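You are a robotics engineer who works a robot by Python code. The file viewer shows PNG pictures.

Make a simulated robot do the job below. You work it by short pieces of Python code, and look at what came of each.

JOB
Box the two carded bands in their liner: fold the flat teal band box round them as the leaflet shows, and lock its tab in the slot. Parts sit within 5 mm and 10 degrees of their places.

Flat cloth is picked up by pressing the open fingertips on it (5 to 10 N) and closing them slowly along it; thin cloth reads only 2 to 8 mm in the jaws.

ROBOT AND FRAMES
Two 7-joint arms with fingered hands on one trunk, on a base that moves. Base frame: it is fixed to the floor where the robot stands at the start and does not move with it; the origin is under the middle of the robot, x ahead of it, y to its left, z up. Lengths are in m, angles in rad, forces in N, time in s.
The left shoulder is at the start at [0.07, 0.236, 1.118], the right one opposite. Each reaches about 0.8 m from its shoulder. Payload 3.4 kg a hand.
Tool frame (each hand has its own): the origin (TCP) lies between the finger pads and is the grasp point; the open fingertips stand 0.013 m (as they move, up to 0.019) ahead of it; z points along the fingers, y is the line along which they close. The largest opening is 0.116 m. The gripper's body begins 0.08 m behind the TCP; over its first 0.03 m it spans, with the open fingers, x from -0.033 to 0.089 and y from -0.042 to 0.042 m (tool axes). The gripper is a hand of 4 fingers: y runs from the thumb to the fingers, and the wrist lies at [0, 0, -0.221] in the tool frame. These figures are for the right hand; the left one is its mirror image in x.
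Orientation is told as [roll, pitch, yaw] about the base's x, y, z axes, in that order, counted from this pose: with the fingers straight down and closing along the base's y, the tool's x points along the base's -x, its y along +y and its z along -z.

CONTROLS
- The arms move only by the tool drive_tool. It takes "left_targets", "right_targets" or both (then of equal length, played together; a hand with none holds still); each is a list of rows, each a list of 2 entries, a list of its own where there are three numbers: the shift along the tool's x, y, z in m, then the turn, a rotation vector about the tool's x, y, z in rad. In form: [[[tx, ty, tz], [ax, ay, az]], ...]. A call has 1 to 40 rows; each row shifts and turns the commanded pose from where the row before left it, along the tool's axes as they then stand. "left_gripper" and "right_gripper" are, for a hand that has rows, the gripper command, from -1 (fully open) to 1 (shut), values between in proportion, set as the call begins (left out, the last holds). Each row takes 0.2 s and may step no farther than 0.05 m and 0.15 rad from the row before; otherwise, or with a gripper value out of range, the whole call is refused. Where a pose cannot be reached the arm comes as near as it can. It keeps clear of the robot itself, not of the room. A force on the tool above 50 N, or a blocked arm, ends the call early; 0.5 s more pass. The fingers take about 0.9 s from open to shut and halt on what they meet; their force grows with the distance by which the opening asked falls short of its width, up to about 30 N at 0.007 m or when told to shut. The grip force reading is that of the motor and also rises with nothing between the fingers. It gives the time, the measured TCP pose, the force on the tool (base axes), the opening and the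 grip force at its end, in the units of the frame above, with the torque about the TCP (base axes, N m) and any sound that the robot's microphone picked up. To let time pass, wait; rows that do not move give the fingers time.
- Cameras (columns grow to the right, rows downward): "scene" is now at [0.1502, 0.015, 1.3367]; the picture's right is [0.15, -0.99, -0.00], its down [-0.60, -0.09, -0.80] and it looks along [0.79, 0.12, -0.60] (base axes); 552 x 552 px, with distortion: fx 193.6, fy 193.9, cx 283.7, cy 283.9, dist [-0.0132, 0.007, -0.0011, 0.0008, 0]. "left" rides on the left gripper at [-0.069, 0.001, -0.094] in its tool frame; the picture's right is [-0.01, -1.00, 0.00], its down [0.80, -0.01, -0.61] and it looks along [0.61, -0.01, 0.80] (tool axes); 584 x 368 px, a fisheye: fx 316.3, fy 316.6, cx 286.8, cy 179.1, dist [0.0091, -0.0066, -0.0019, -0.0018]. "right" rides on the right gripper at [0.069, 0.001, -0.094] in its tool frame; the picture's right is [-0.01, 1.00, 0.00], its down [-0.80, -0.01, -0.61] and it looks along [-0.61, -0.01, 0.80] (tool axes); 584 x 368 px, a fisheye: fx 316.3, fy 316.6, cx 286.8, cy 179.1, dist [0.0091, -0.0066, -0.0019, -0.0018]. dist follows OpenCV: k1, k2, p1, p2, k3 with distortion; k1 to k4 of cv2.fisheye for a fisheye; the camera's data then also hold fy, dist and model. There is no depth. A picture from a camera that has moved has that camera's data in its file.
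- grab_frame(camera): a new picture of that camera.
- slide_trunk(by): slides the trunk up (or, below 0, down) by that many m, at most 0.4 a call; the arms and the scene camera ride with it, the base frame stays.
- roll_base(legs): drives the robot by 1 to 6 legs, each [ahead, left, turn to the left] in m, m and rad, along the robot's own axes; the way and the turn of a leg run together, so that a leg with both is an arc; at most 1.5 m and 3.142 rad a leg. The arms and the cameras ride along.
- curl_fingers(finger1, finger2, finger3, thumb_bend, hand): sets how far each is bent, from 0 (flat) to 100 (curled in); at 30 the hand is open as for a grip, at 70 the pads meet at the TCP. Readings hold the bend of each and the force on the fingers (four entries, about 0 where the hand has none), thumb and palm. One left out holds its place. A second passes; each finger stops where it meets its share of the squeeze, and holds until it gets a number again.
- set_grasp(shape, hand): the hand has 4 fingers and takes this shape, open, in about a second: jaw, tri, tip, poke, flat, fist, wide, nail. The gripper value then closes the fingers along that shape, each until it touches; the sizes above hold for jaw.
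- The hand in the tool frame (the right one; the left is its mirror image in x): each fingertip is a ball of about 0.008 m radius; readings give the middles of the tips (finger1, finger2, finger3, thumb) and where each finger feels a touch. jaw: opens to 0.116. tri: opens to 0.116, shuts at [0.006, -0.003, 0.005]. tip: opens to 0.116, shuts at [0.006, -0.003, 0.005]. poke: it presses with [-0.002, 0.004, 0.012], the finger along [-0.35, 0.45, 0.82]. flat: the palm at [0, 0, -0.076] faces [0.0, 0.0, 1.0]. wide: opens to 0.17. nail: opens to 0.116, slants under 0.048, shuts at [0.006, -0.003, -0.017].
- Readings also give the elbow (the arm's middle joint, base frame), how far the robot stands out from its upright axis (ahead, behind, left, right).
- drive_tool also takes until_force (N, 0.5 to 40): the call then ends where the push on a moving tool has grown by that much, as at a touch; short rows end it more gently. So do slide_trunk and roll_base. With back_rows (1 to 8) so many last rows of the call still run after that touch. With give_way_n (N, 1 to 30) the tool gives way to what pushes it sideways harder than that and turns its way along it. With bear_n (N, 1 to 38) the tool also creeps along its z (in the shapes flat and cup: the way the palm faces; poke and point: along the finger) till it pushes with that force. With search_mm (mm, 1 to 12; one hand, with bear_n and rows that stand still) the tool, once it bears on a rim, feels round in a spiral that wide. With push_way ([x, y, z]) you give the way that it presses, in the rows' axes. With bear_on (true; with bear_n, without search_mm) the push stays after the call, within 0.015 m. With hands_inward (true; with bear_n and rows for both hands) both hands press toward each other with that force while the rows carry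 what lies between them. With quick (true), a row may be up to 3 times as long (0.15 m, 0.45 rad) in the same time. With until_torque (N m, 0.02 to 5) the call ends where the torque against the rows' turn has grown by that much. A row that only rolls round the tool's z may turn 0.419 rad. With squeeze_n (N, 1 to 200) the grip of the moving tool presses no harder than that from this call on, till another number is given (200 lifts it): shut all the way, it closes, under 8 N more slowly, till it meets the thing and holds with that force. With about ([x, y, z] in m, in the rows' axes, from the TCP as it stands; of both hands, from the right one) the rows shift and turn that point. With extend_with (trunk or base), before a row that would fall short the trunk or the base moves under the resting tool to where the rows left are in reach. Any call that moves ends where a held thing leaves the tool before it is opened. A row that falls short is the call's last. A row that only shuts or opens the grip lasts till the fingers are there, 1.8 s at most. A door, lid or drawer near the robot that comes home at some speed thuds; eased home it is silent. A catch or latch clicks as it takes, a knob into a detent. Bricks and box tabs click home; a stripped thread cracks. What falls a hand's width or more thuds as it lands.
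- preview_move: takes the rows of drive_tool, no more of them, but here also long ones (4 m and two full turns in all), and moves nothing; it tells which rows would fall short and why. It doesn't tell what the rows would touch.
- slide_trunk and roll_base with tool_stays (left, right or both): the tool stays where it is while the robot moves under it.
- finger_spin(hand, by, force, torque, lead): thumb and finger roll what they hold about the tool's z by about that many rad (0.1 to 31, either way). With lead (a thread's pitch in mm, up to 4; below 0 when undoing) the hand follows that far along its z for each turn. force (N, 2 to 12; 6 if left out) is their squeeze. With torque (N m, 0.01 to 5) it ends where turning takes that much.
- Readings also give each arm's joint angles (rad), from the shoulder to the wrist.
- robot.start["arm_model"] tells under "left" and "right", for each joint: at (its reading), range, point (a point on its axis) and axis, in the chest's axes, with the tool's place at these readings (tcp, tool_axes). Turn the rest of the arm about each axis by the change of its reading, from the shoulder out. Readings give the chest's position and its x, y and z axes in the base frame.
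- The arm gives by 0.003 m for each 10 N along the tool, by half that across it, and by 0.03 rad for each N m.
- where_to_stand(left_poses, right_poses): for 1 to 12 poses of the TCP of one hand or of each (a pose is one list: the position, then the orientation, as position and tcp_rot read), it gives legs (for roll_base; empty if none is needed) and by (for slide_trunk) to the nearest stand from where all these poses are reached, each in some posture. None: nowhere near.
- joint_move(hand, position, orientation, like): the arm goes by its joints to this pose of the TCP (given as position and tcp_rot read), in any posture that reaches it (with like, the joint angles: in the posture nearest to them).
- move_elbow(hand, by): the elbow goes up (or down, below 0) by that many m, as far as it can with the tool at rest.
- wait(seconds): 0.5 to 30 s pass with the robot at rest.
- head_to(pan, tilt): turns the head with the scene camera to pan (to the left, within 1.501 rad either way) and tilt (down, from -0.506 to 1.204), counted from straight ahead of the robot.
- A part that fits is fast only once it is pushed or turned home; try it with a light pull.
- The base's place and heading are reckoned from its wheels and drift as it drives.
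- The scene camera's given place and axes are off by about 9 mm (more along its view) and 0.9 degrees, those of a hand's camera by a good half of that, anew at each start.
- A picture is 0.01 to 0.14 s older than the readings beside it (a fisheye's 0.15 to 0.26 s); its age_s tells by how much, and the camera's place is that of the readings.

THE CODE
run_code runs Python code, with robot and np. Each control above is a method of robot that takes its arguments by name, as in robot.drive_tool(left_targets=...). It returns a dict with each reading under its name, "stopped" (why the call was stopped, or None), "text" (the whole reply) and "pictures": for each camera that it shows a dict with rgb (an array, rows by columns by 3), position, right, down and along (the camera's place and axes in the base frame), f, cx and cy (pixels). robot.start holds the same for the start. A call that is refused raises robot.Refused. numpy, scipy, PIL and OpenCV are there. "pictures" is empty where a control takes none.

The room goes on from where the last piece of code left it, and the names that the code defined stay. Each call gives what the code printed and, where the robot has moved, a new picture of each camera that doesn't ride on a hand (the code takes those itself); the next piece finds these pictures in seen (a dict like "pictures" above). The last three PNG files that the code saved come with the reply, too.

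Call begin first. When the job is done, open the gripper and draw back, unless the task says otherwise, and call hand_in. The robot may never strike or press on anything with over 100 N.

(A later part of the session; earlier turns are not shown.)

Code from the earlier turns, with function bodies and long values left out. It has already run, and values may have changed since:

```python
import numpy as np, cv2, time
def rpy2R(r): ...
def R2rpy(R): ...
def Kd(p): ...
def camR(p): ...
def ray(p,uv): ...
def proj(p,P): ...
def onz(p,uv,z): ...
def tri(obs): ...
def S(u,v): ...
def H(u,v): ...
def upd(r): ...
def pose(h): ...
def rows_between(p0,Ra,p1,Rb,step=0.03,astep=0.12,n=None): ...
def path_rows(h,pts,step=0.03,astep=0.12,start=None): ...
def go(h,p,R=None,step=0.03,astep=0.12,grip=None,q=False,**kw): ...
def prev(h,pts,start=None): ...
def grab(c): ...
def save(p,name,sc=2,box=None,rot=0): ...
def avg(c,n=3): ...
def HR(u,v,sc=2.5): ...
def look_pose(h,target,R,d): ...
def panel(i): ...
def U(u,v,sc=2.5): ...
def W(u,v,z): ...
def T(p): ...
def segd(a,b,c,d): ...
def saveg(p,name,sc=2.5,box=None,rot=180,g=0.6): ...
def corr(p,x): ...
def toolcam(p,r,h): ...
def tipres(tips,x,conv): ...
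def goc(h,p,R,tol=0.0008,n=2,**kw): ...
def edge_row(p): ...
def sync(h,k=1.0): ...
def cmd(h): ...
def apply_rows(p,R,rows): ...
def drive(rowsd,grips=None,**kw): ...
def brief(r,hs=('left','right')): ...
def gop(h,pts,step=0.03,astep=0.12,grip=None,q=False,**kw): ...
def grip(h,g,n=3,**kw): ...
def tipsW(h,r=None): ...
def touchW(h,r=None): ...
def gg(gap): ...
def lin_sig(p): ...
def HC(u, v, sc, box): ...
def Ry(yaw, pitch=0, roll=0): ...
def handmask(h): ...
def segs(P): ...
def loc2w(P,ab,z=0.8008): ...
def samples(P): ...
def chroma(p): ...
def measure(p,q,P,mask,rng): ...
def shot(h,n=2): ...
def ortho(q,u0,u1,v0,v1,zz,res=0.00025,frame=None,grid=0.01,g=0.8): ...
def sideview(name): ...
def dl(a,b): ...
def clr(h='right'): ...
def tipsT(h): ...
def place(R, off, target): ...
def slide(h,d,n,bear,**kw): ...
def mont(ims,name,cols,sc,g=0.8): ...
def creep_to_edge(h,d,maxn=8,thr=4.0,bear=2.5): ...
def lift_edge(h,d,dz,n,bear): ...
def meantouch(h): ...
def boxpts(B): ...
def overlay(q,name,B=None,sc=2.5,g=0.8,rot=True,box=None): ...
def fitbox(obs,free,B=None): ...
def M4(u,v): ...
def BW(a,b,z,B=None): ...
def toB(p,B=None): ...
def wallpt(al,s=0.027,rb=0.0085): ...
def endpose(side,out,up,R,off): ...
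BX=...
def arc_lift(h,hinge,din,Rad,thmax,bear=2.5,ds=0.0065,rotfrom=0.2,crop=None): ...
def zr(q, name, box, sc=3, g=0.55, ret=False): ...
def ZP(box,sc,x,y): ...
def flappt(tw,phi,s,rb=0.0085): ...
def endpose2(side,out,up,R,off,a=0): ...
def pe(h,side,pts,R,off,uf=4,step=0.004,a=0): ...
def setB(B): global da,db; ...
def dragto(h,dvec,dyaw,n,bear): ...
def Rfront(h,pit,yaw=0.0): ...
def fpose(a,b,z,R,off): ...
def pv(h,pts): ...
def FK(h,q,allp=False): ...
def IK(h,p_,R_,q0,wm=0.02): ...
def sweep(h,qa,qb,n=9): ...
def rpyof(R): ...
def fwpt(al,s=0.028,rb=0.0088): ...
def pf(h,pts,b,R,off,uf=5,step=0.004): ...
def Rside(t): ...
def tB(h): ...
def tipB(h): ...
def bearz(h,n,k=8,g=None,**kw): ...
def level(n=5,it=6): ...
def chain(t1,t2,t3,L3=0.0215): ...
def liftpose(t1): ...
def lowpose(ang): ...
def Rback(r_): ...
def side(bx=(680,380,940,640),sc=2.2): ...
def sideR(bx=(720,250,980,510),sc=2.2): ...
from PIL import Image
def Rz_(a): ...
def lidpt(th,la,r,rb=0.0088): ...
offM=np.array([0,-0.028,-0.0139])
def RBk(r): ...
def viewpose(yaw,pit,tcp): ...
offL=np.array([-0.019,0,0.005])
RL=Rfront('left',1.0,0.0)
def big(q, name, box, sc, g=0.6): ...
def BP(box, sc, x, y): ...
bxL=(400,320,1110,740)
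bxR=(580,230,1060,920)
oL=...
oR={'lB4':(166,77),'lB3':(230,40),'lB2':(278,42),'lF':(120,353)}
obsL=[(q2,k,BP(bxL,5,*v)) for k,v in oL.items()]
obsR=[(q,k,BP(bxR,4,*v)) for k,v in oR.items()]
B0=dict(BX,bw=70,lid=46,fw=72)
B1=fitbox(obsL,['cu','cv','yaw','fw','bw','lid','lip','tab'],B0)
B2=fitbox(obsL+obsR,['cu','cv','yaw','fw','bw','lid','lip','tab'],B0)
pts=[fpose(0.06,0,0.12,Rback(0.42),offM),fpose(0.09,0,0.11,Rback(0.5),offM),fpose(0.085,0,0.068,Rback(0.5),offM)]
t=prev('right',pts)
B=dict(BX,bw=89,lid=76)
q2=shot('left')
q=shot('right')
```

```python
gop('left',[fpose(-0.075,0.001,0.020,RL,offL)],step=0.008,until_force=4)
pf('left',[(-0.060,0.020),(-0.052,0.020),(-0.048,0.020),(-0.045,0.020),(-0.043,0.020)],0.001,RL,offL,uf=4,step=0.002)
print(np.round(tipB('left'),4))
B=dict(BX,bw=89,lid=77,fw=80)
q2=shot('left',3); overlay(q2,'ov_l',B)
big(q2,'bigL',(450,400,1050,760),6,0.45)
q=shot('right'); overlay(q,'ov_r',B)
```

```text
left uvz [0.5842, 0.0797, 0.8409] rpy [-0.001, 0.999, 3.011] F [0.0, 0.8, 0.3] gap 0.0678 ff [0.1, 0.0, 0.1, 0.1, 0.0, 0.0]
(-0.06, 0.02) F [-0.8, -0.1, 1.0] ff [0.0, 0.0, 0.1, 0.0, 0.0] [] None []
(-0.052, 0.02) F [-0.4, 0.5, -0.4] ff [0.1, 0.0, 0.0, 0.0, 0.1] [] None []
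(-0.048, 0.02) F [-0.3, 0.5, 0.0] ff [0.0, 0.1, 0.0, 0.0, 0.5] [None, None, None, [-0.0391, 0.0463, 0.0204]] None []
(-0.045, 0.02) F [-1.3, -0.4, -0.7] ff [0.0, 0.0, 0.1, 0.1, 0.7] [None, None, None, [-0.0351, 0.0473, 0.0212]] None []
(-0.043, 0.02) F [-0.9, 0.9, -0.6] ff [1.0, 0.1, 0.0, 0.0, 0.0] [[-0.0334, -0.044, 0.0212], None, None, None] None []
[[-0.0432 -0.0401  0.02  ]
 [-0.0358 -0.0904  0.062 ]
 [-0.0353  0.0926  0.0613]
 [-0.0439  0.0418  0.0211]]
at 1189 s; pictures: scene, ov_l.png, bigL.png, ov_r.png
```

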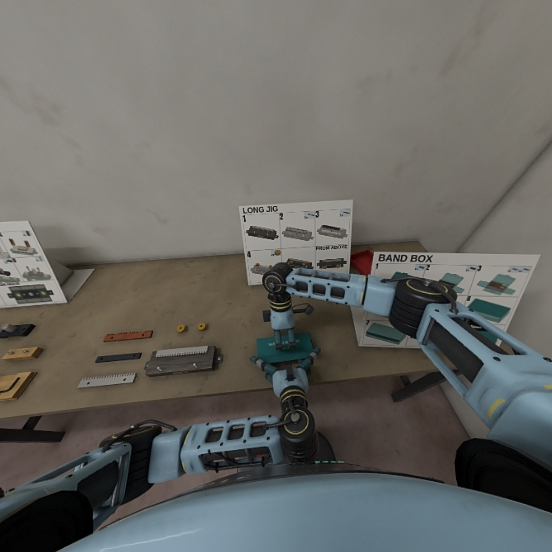

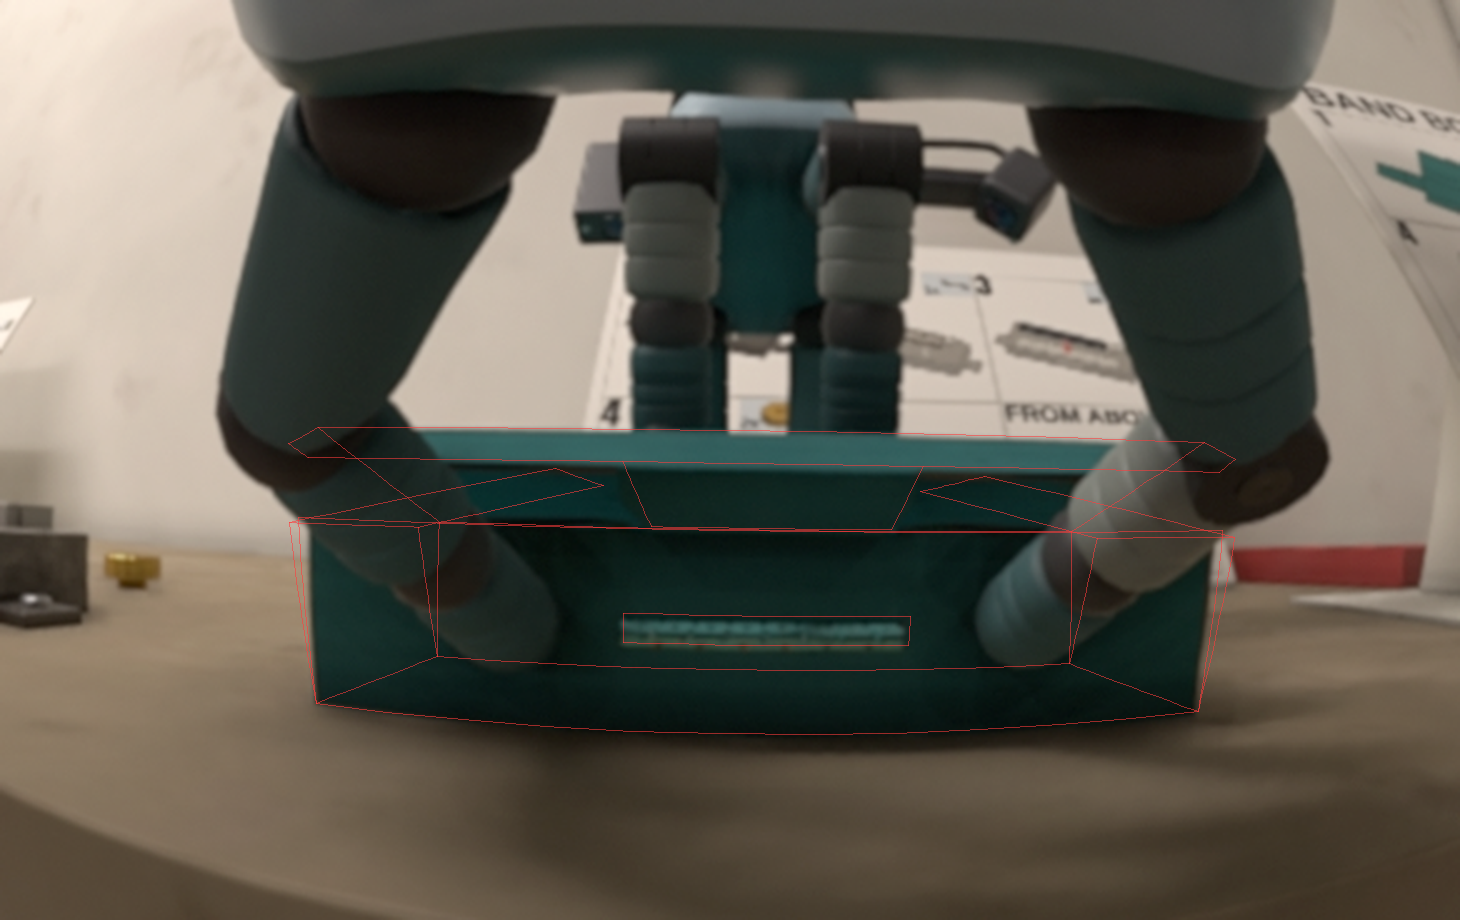

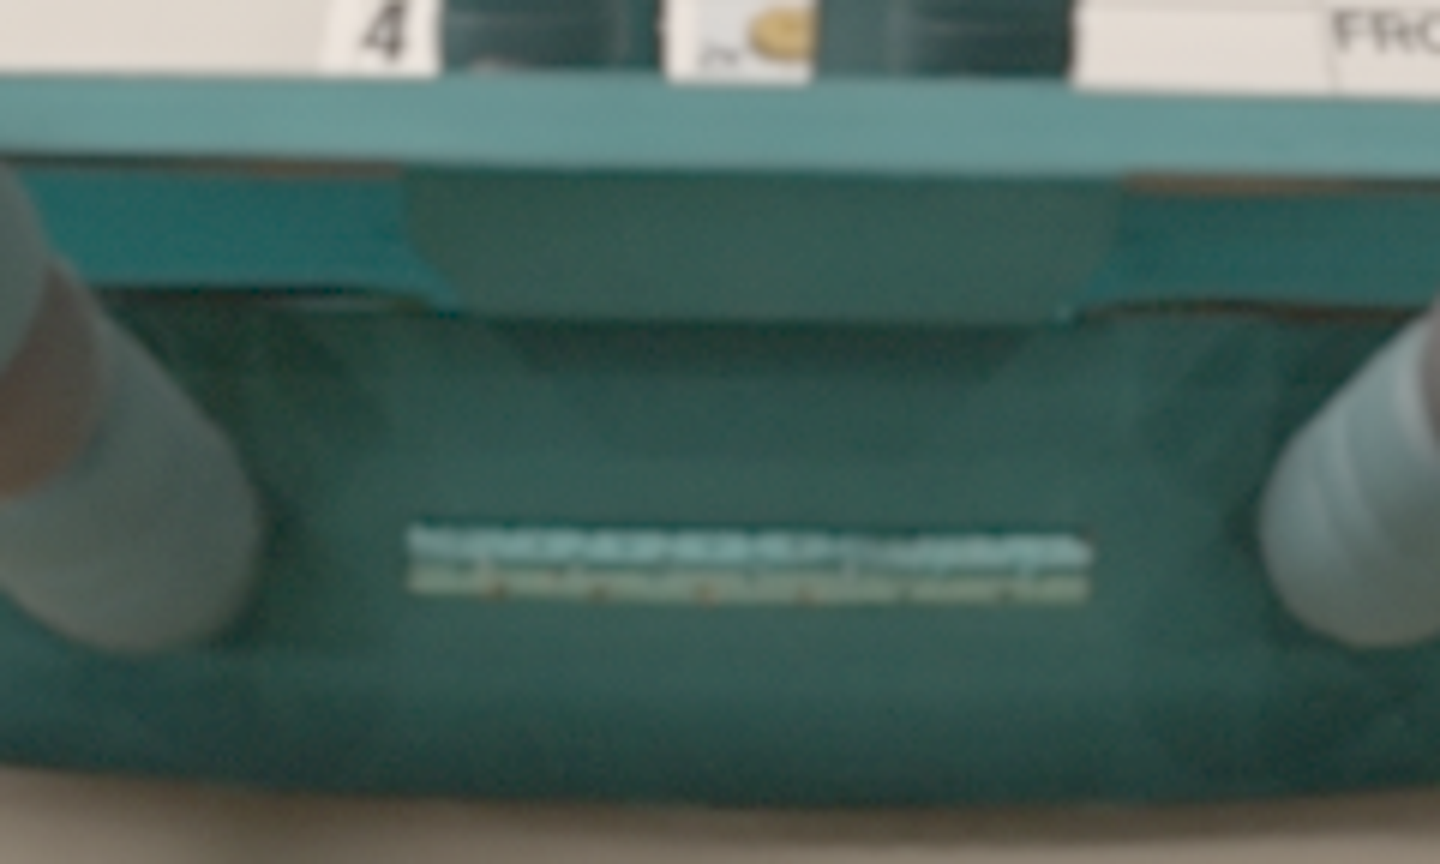

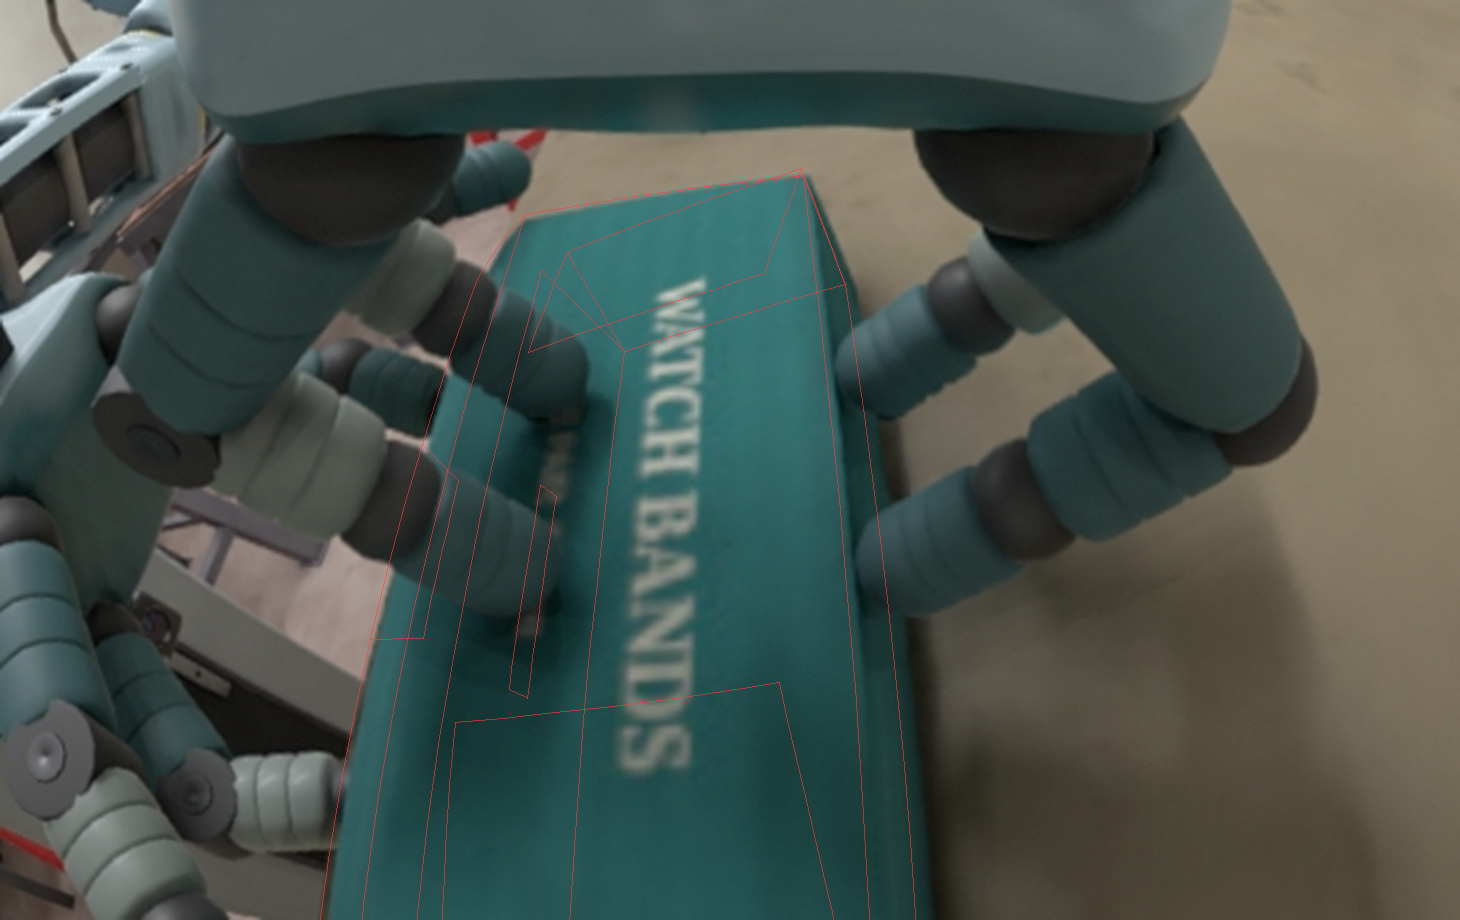

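```python
pf('left',[(-0.0415,0.019),(-0.040,0.0185)],0.001,RL,offL,uf=3,step=0.001)
for a,z,ro in [(0.0405,0.035,0.35),(0.0402,0.035,0.315)]:
    pf('right',[(a,z)],0,Rback(ro),offM,uf=4,step=0.002)
r=robot.wait(seconds=1); upd(r); brief(r)
print(np.round(tipB('left'),4)); print(np.round(tipB('right'),4))
B=dict(BX,bw=90,lid=81,fw=90)
q2=shot('left',3); overlay(q2,'ov_l',B)
big(q2,'bigL',(450,400,1050,760),6,0.45)
q=shot('right'); overlay(q,'ov_r',B)
```

```text
(-0.0415, 0.019) F [-2.4, -0.7, 0.4] ff [0.9, 0.0, 0.1, 0.0, 0.8] [[-0.0327, -0.0461, 0.0194], None, None, [-0.0328, 0.0454, 0.0188]] None []
STOPPED: stopped in row 2 (left hand): the held thing left the tool; the commanded pose is now the 
left uvz [0.6186, 0.0812, 0.837] rpy [-0.004, 1.0, 3.015] F [-0.4, 0.1, 0.8] gap 0.0683 ff [0.5, 0.1, 0.0, 0.0, 0.3, 0.1]
(-0.04, 0.0185) F [-0.4, 0.1, 0.8] ff [0.5, 0.1, 0.0, 0.0, 0.3] [[-0.0305, -0.045, 0.0172], None, None, [-0.0301, 0.0467, 0.0179]] STOP []
STOPPED: stopped in row 1 (left hand): the held thing left the tool; the commanded pose is now the 
right uvz [0.6632, 0.0817, 0.832] rpy [0.347, -0.002, 1.444] F [1.8, -0.1, -0.7] gap 0.0474 ff [0.0, 0.4, 0.6, 0.0, 0.7, 0.0]
(0.0405, 0.035) F [1.8, -0.1, -0.7] ff [0.0, 0.4, 0.6, 0.0, 0.7] [None, [-0.0142, 0.0167, 0.0451], [0.0356, 0.0197, 0.0346], [0.0346, -0.0184, 0.0337]] STOP []
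(0.0402, 0.035) F [3.1, 0.8, 0.2] ff [0.4, 0.0, 1.1, 0.0, 1.3] [[-0.0159, -0.0187, 0.045], None, [0.035, 0.0184, 0.0364], [0.0342, -0.0195, 0.0359]] None []
left uvz [0.6172, 0.0803, 0.8373] rpy [-0.004, 1.0, 3.015] F [-2.49, -0.22, -0.1] gap 0.0678 ff [2.2, 0.1, 0.0, 0.1, 0.6, 0.1]
right uvz [0.6624, 0.0809, 0.8328] rpy [0.318, 0.0, 1.444] F [2.46, -0.13, -0.13] gap 0.0469 ff [0.0, 0.5, 1.0, 0.0, 1.2, 0.1]
[[-0.0417 -0.0407  0.0174]
 [-0.034  -0.0906  0.0582]
 [-0.0342  0.0924  0.0587]
 [-0.0415  0.0435  0.0184]]
[[-0.013  -0.019   0.0542]
 [-0.0133  0.0194  0.0542]
 [ 0.0412  0.0182  0.0354]
 [ 0.0402 -0.0193  0.0364]]
at 1194 s; pictures: scene, ov_l.png, bigL.png, ov_r.png
```

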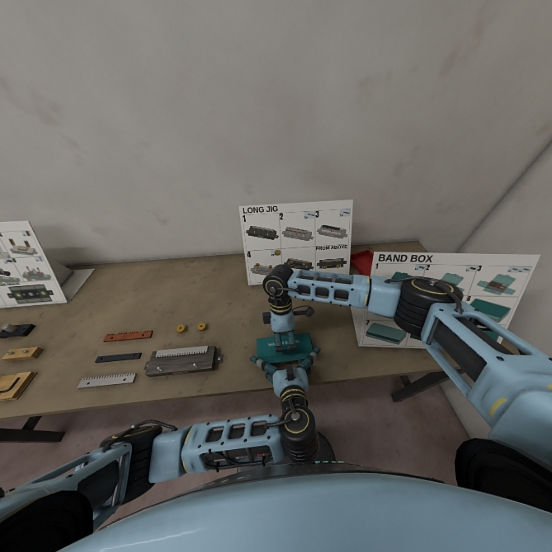

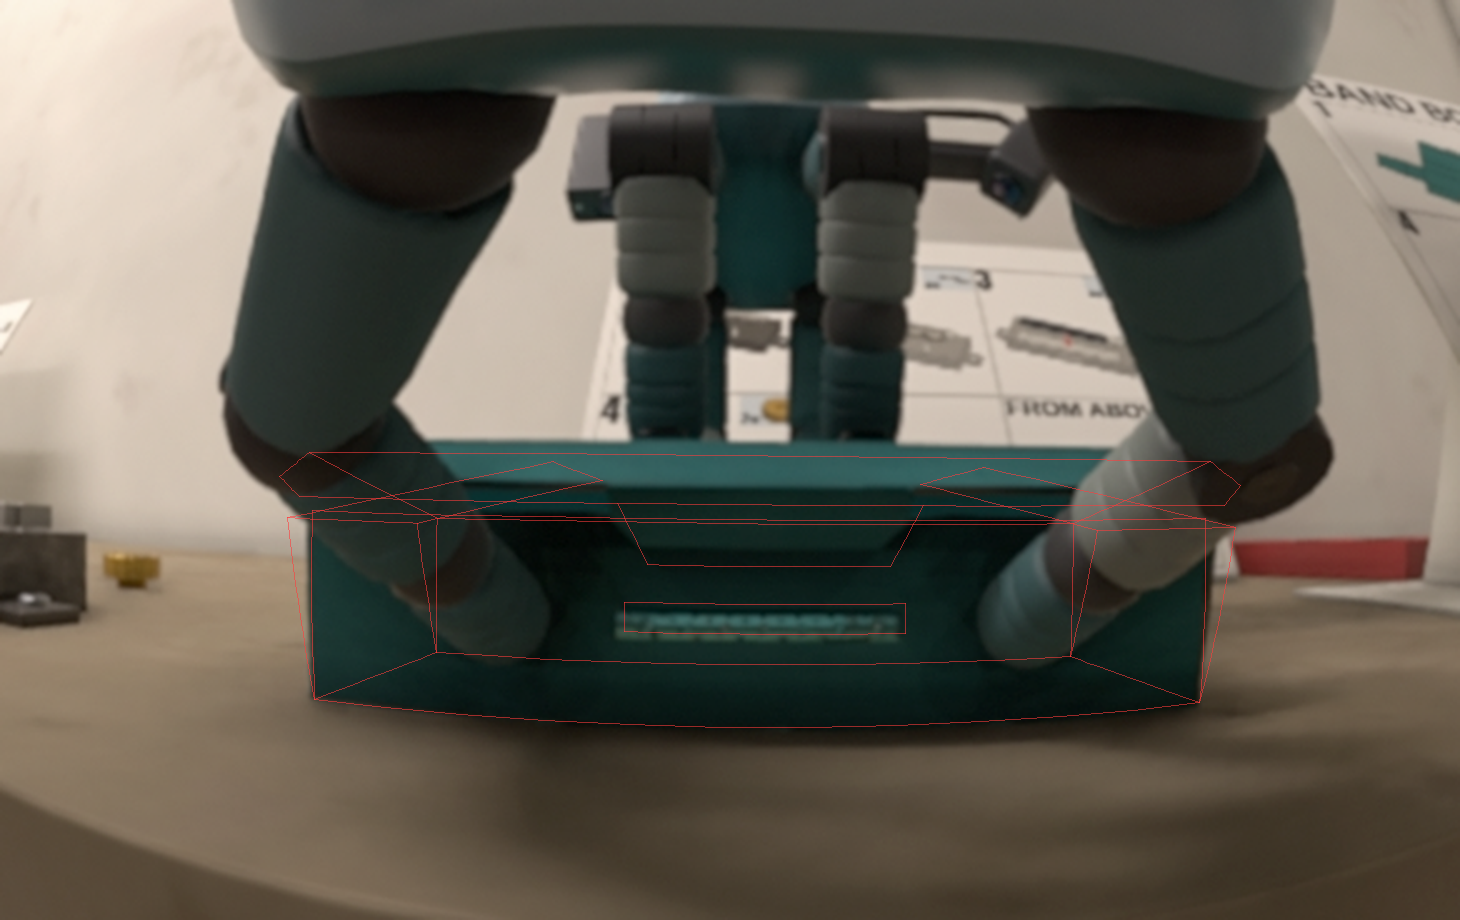

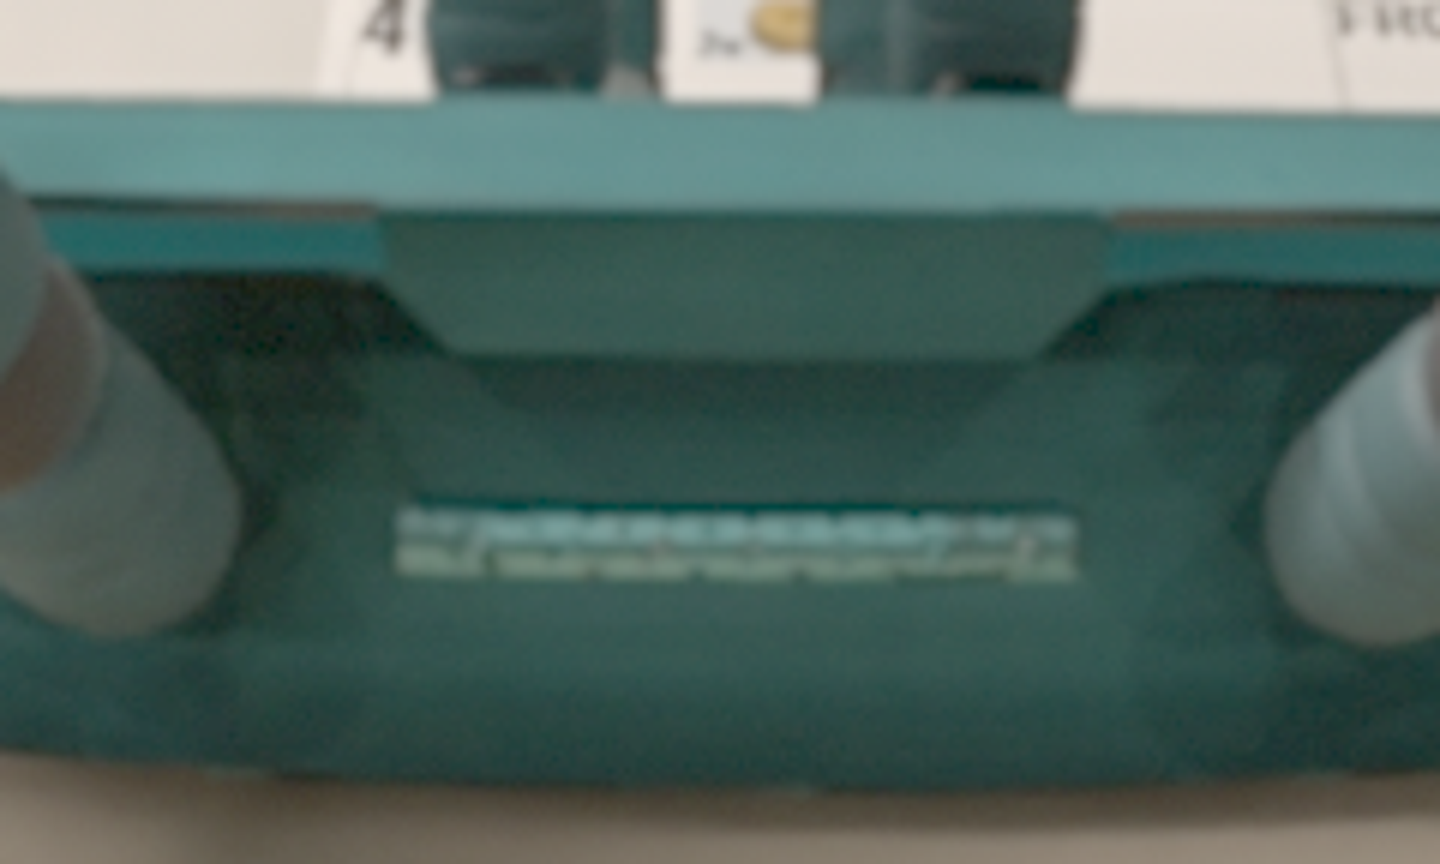

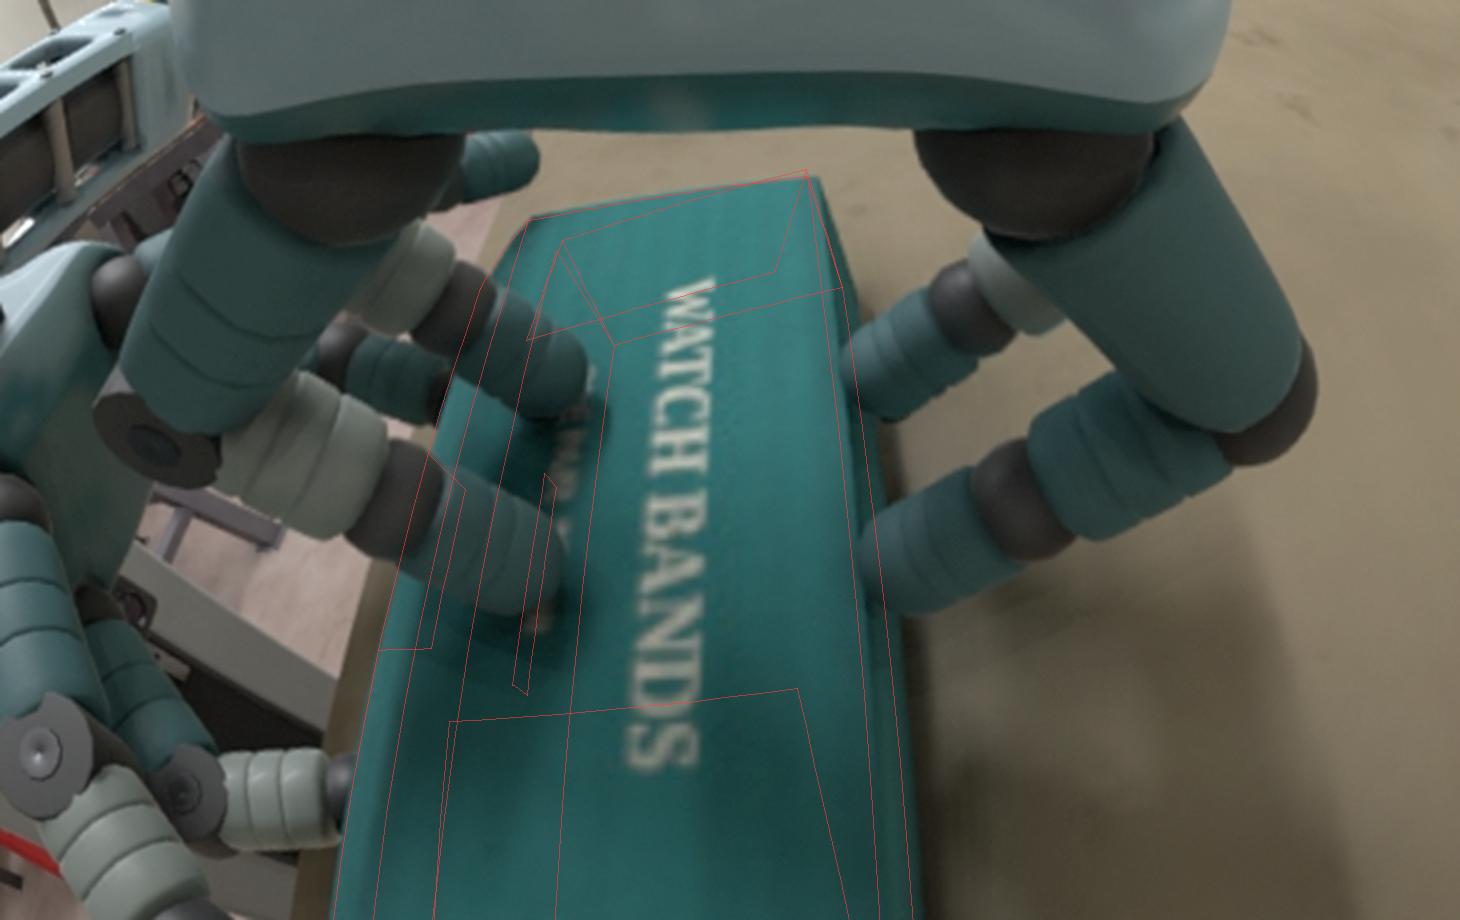

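```python
import cv2
def ray_(q,px):
    K=np.array([[q['f'],0,q['cx']],[0,q.get('fy',q['f']),q['cy']],[0,0,1.]])
    n=cv2.fisheye.undistortPoints(np.array([[px]],float),K,np.array(q['dist'],float)[:4])[0,0]
    d=np.array(q['right'])*n[0]+np.array(q['down'])*n[1]+np.array(q['along'])
    return np.array(q['position']),d/np.linalg.norm(d)
def atA(q,px,a):
    o,d=ray_(q,px); ob=toB(o); dd=toB(o+d)-ob
    return ob+dd*(a-ob[0])/dd[0]
print('cam',np.round(toB(q2['position']),4), q2['f'], 'TCP', np.round(toB(pose('left')[0]),4))
bx=(450,400,1050,760)
for nm,p,a in [('H',(750,103),-0.034),('E',(750,212),-0.050),('rootL',(380,212),-0.050),('rootR',(1112,216),-0.050),('tip',(750,358),-0.046),('tipL',(445,355),-0.046),('tipR',(1040,360),-0.046),('slot top',(740,503),-0.0335),('slot bot',(740,580),-0.0335),('slotL',(397,545),-0.0335),('slotR',(1080,550),-0.0335),('walltop',(250,278),-0.0335),('bottom',(750,792),-0.0335),('ballL bottom',(120,640),-0.0415),('ballL right',(242,520),-0.0415)]:
    print(nm,np.round(atA(q2,BP(bx,6,*p),a),4))
```

```text
cam [-0.163   0.0046  0.0331] 316.3 TCP [-0.0355  0.0005  0.0365]
H [-0.034   0.0009  0.0477]
E [-0.05    0.0013  0.0393]
rootL [-0.05    0.0236  0.0391]
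rootR [-0.05   -0.0206  0.0392]
tip [-0.046   0.0012  0.0305]
tipL [-0.046   0.02    0.0305]
tipR [-0.046  -0.0169  0.0305]
slot top [-0.0335  0.0014  0.0203]
slot bot [-0.0335  0.0013  0.015 ]
slotL [-0.0335  0.0249  0.017 ]
slotR [-0.0335 -0.0222  0.017 ]
walltop [-0.0335  0.0355  0.0352]
bottom [-0.0335  0.0004  0.    ]
ballL bottom [-0.0415  0.0425  0.0109]
ballL right [-0.0415  0.034   0.0193]
at 1194 s; pictures: none, as the robot has not moved
```

```python
def mvL(a,z,step=0.002,uf=8,b=0.001):
    for k in range(4):
        r=gop('left',[fpose(a,b,z,RL,offL)],step=step,q=True,until_force=uf)
        if not (r['stopped'] and 'held thing' in str(r['stopped'])): break
    return r
def mvR(a,z,ro,step=0.002,uf=8):
    for k in range(4):
        r=gop('right',[fpose(a,0,z,Rback(ro),offM)],step=step,astep=0.02,q=True,until_force=uf)
        if not (r['stopped'] and 'held thing' in str(r['stopped'])): break
    return r
def snd(r):
    return [l for l in r['text'].split('\n') if any(w in l.lower() for w in ('sound','click','thud','heard','microph'))]
def stat(r=None,w=0.6):
    s=snd(r) if r else []
    st=r['stopped'] if r else None
    r2=robot.wait(seconds=w); upd(r2)
    tl=tipB('left'); tr=tipB('right')
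    print('L ball',np.round(tl[[0,3]][:,[0,2]].mean(0),4),'R L',np.round(tr[2:][:,[0,2]].mean(0),4),'O',np.round(tr[:2][:,[0,2]].mean(0),4),'stop',st,s,snd(r2))
    brief(r2)
    return r2
r=mvL(-0.055,0.018); r=mvL(-0.070,0.020,0.004); stat(r)
qa=shot('left',2); Ia=big(qa,None,(550,350,950,750),4,0.45)
r=mvL(-0.070,0.0405,0.004); r=mvL(-0.061,0.0405); stat(r)
q2=shot('left',3); Ib=big(q2,None,(550,450,950,850),4,0.45)
I=Image.new('RGB',(1280,640)); I.paste(Ia,(0,0)); I.paste(Ib,(640,0)); I.save('m.png')
overlay(q2,'ov_l',dict(BX,bw=90,lid=80,fw=70))
q=shot('right'); overlay(q,'ov_r',dict(BX,bw=90,lid=80,fw=70))
```

```text
STOPPED: stopped in row 2 (left hand): the held thing left the tool; the commanded pose is now the 
left uvz [0.6171, 0.0803, 0.837] rpy [-0.004, 1.0, 3.015] F [-1.4, 0.0, 1.0] gap 0.0687 ff [0.2, 0.0, 0.0, 0.0, 0.7, 0.0]
L ball [-0.0718  0.0209] R L [0.0404 0.0358] O [-0.0141  0.0537] stop None [] []
left uvz [0.5869, 0.0797, 0.8399] rpy [-0.004, 1.002, 3.013] F [-0.14, -0.16, 0.11] gap 0.067 ff [0.1, 0.1, 0.1, 0.0, 0.0, 0.0]
right uvz [0.6621, 0.0809, 0.8327] rpy [0.318, 0.0, 1.444] F [0.88, 0.1, 0.37] gap 0.0469 ff [0.3, 0.2, 0.0, 0.0, 0.3, 0.0]
L ball [-0.0609  0.0413] R L [0.0404 0.0357] O [-0.0129  0.0538] stop None [] []
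left uvz [0.5978, 0.08, 0.8603] rpy [-0.004, 1.002, 3.013] F [-0.04, -0.1, -0.17] gap 0.067 ff [0.0, 0.0, 0.1, 0.1, 0.0, 0.0]
right uvz [0.6621, 0.0809, 0.8326] rpy [0.318, 0.0, 1.444] F [0.73, -0.03, 0.41] gap 0.0458 ff [0.0, 0.3, 0.0, 0.1, 0.2, 0.0]
at 1203 s; pictures: scene, m.png, ov_l.png, ov_r.png
```

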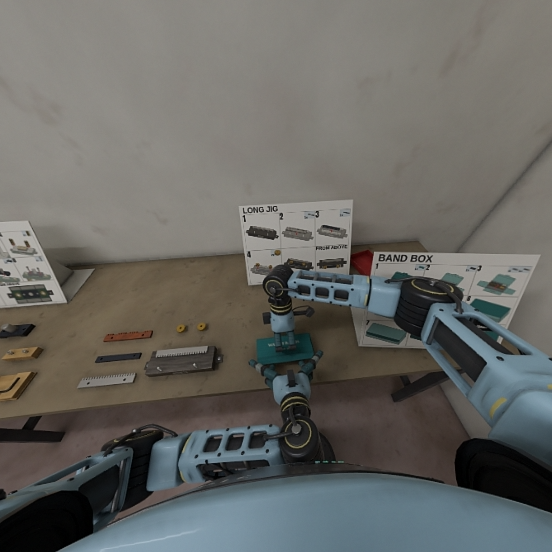

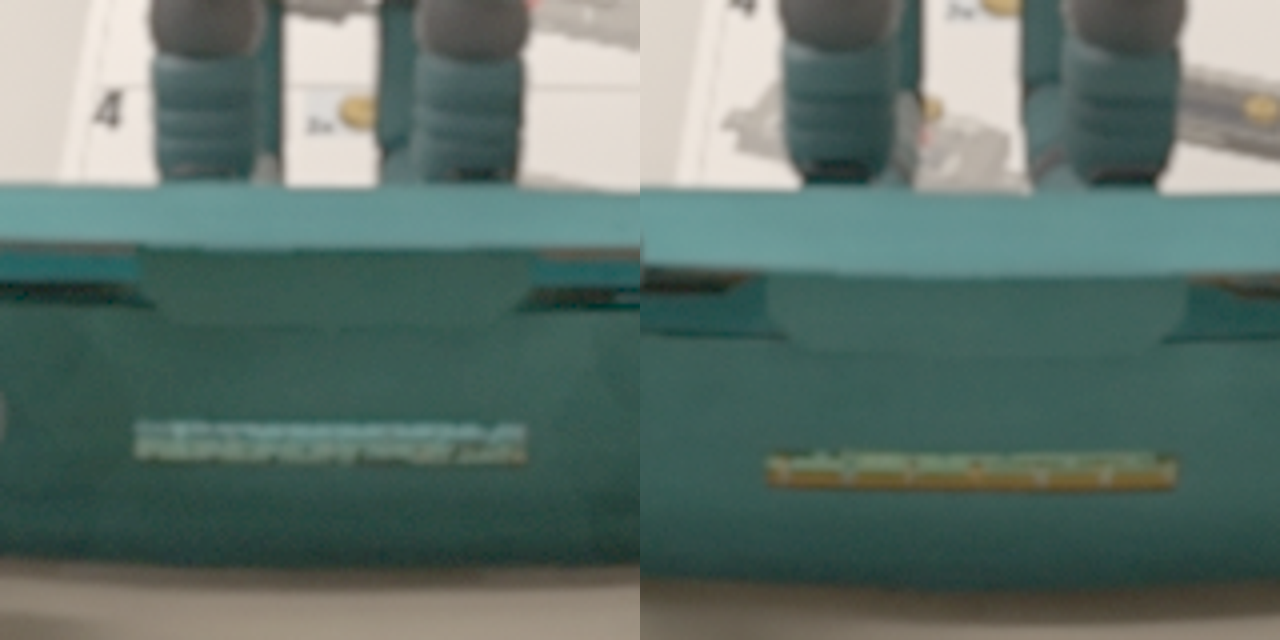

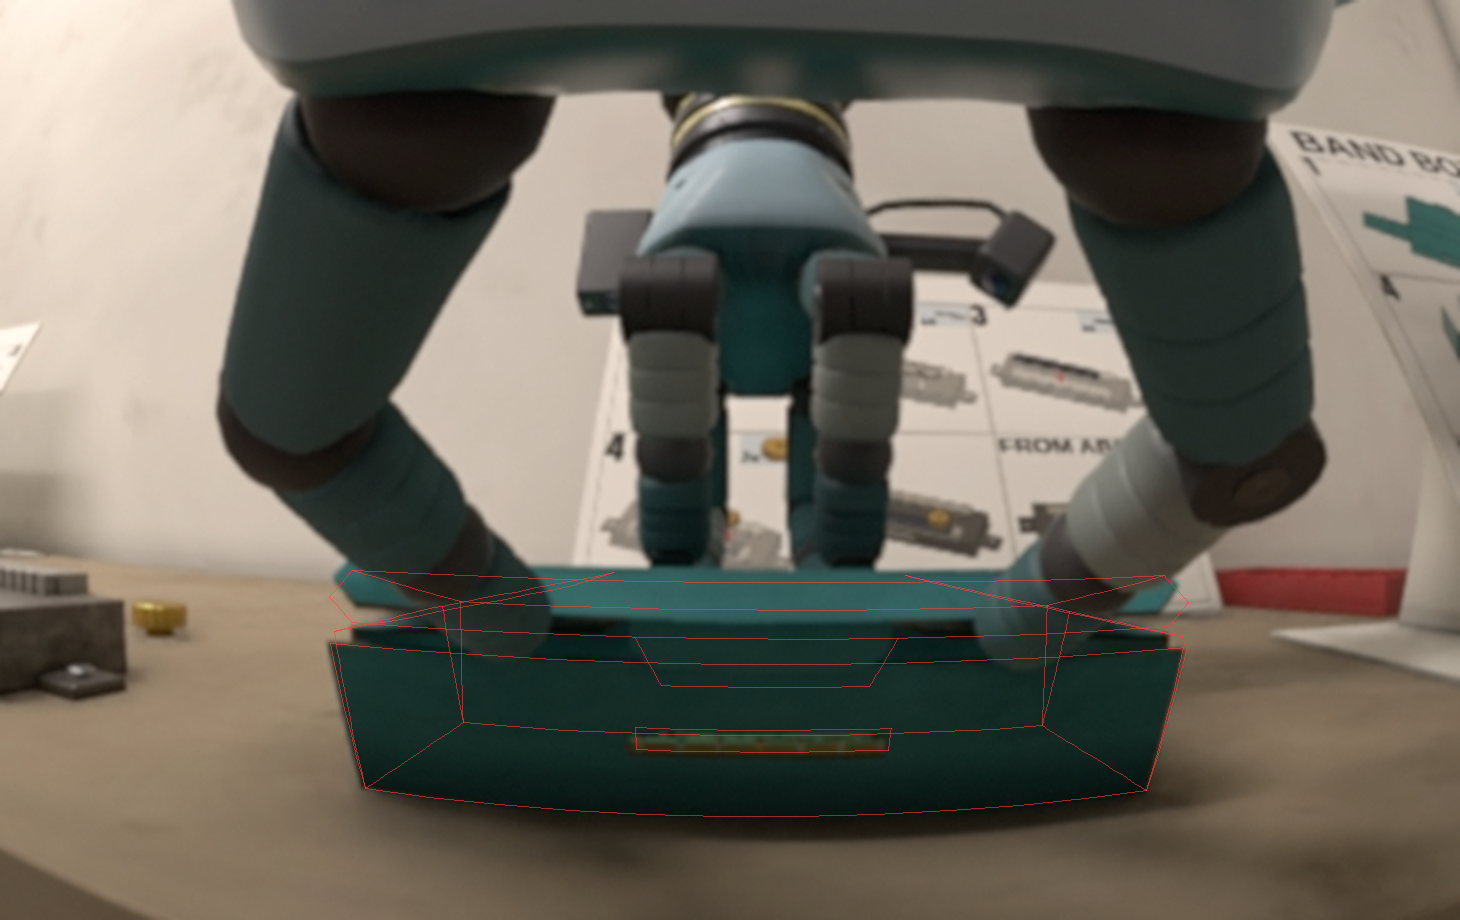

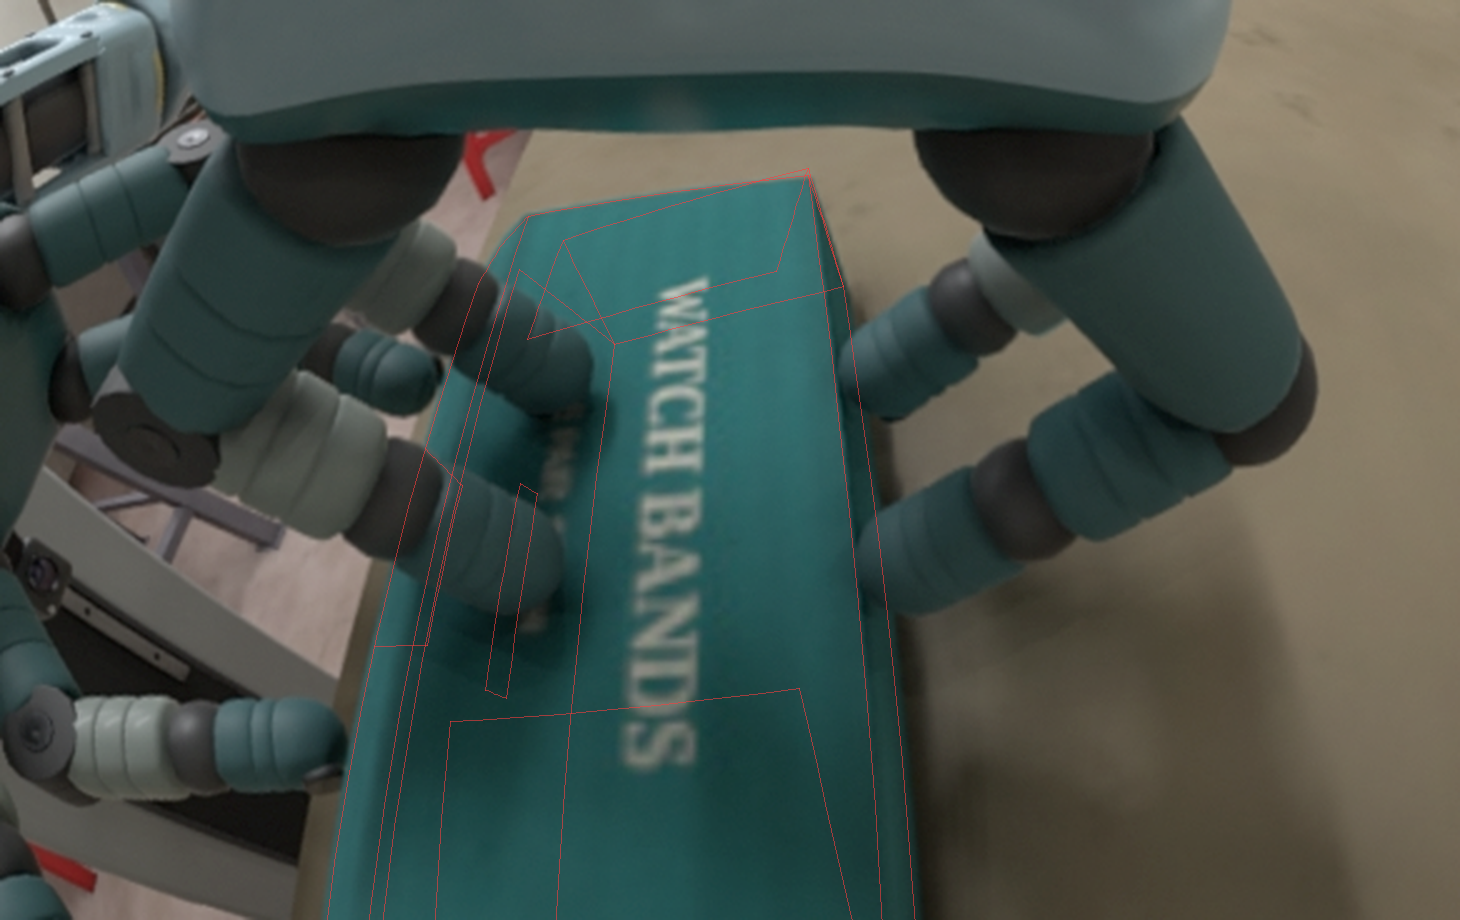

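```python
from PIL import ImageDraw
def projP(q,p):
    d=p-np.array(q['position']); c=np.array([d@np.array(q['right']),d@np.array(q['down']),d@np.array(q['along'])])
    K=np.array([[q['f'],0,q['cx']],[0,q.get('fy',q['f']),q['cy']],[0,0,1.]])
    return cv2.fisheye.distortPoints(np.array([[c[:2]/c[2]]]),K,np.array(q['dist'],float)[:4])[0,0]
def front(aE,name=None,n=3,box=(560,500,960,830),sc=5,g=0.45):
    q=shot('left',n); I=big(q,None,box,sc,g); D=ImageDraw.Draw(I)
    x0,y0=[int(round(v/2.5)) for v in box[:2]]
    for a,b,col in [(aE,0.012,(255,255,0)),(-0.0345,-0.010,(255,80,80))]:
        for zz in range(0,56,2):
            u,v=projP(q,BW(a,b,zz/1000)); X=(583-u-x0+0.5)*sc; Y=(367-v-y0+0.5)*sc
            D.line([(X-(7 if zz%10==0 else 3),Y),(X+(7 if zz%10==0 else 3),Y)],fill=col)
            if zz%4==0: D.text((X+9,Y-5),str(zz),fill=col)
    if name: I.save(name+'.png')
    return I
def hcat(ims,name):
    I=Image.new('RGB',(sum(i.width for i in ims),max(i.height for i in ims))); x=0
    for i in ims: I.paste(i,(x,0)); x+=i.width
    I.save(name+'.png')
ims=[]
for k,(a,z) in enumerate([(-0.0590,0.0403),(-0.0575,0.0392),(-0.0562,0.0375),(-0.0548,0.0360)]):
    r=mvL(a,z,0.001); stat(r)
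    if k in (1,3): ims.append(front(a+0.0077))
hcat(ims,'m')
q=shot('right'); overlay(q,'ov_r',dict(BX,bw=90,lid=80,fw=78,lip=52))
```

```text
L ball [-0.0593  0.0419] R L [0.0404 0.0357] O [-0.0129  0.0538] stop None [] []
left uvz [0.6, 0.0795, 0.8609] rpy [0.011, 1.0, 3.026] F [-0.49, 0.09, -0.38] gap 0.0693 ff [0.0, 0.1, 0.0, 0.1, 0.4, 0.1]
right uvz [0.6621, 0.0809, 0.8326] rpy [0.318, 0.0, 1.444] F [0.73, -0.35, 0.75] gap 0.0466 ff [0.1, 0.2, 0.0, 0.0, 0.4, 0.0]
L ball [-0.0584  0.0393] R L [0.041  0.0352] O [-0.0136  0.0537] stop None [] []
left uvz [0.6005, 0.0802, 0.8595] rpy [0.011, 1.0, 3.026] F [-0.48, 0.1, 0.13] gap 0.0674 ff [0.0, 0.0, 0.0, 0.1, 0.5, 0.0]
right uvz [0.662, 0.081, 0.8326] rpy [0.318, 0.0, 1.444] F [0.35, 0.05, 0.22] gap 0.0478 ff [0.0, 0.0, 0.2, 0.1, 0.4, 0.0]
L ball [-0.0574  0.0383] R L [0.0408 0.0363] O [-0.0134  0.0536] stop None [] []
left uvz [0.6016, 0.0806, 0.8572] rpy [0.011, 1.0, 3.028] F [-1.2, 0.08, 0.36] gap 0.0681 ff [0.0, 0.0, 0.0, 0.0, 1.1, 0.0]
right uvz [0.6622, 0.0808, 0.8325] rpy [0.318, 0.0, 1.444] F [0.87, -0.43, -0.18] gap 0.0468 ff [0.0, 0.0, 0.7, 0.0, 0.5, 0.0]
L ball [-0.0554  0.0362] R L [0.0407 0.0364] O [-0.0135  0.0537] stop None [] []
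left uvz [0.6034, 0.0799, 0.8556] rpy [-0.005, 0.998, 3.012] F [-1.19, -0.3, 0.37] gap 0.0663 ff [1.4, 0.0, 0.0, 0.1, 0.0, 0.1]
right uvz [0.6621, 0.0809, 0.8326] rpy [0.318, 0.0, 1.444] F [0.66, -0.19, -0.24] gap 0.0467 ff [0.0, 0.0, 0.8, 0.1, 0.4, 0.0]
at 1210 s; pictures: scene, m.png, ov_r.png
```

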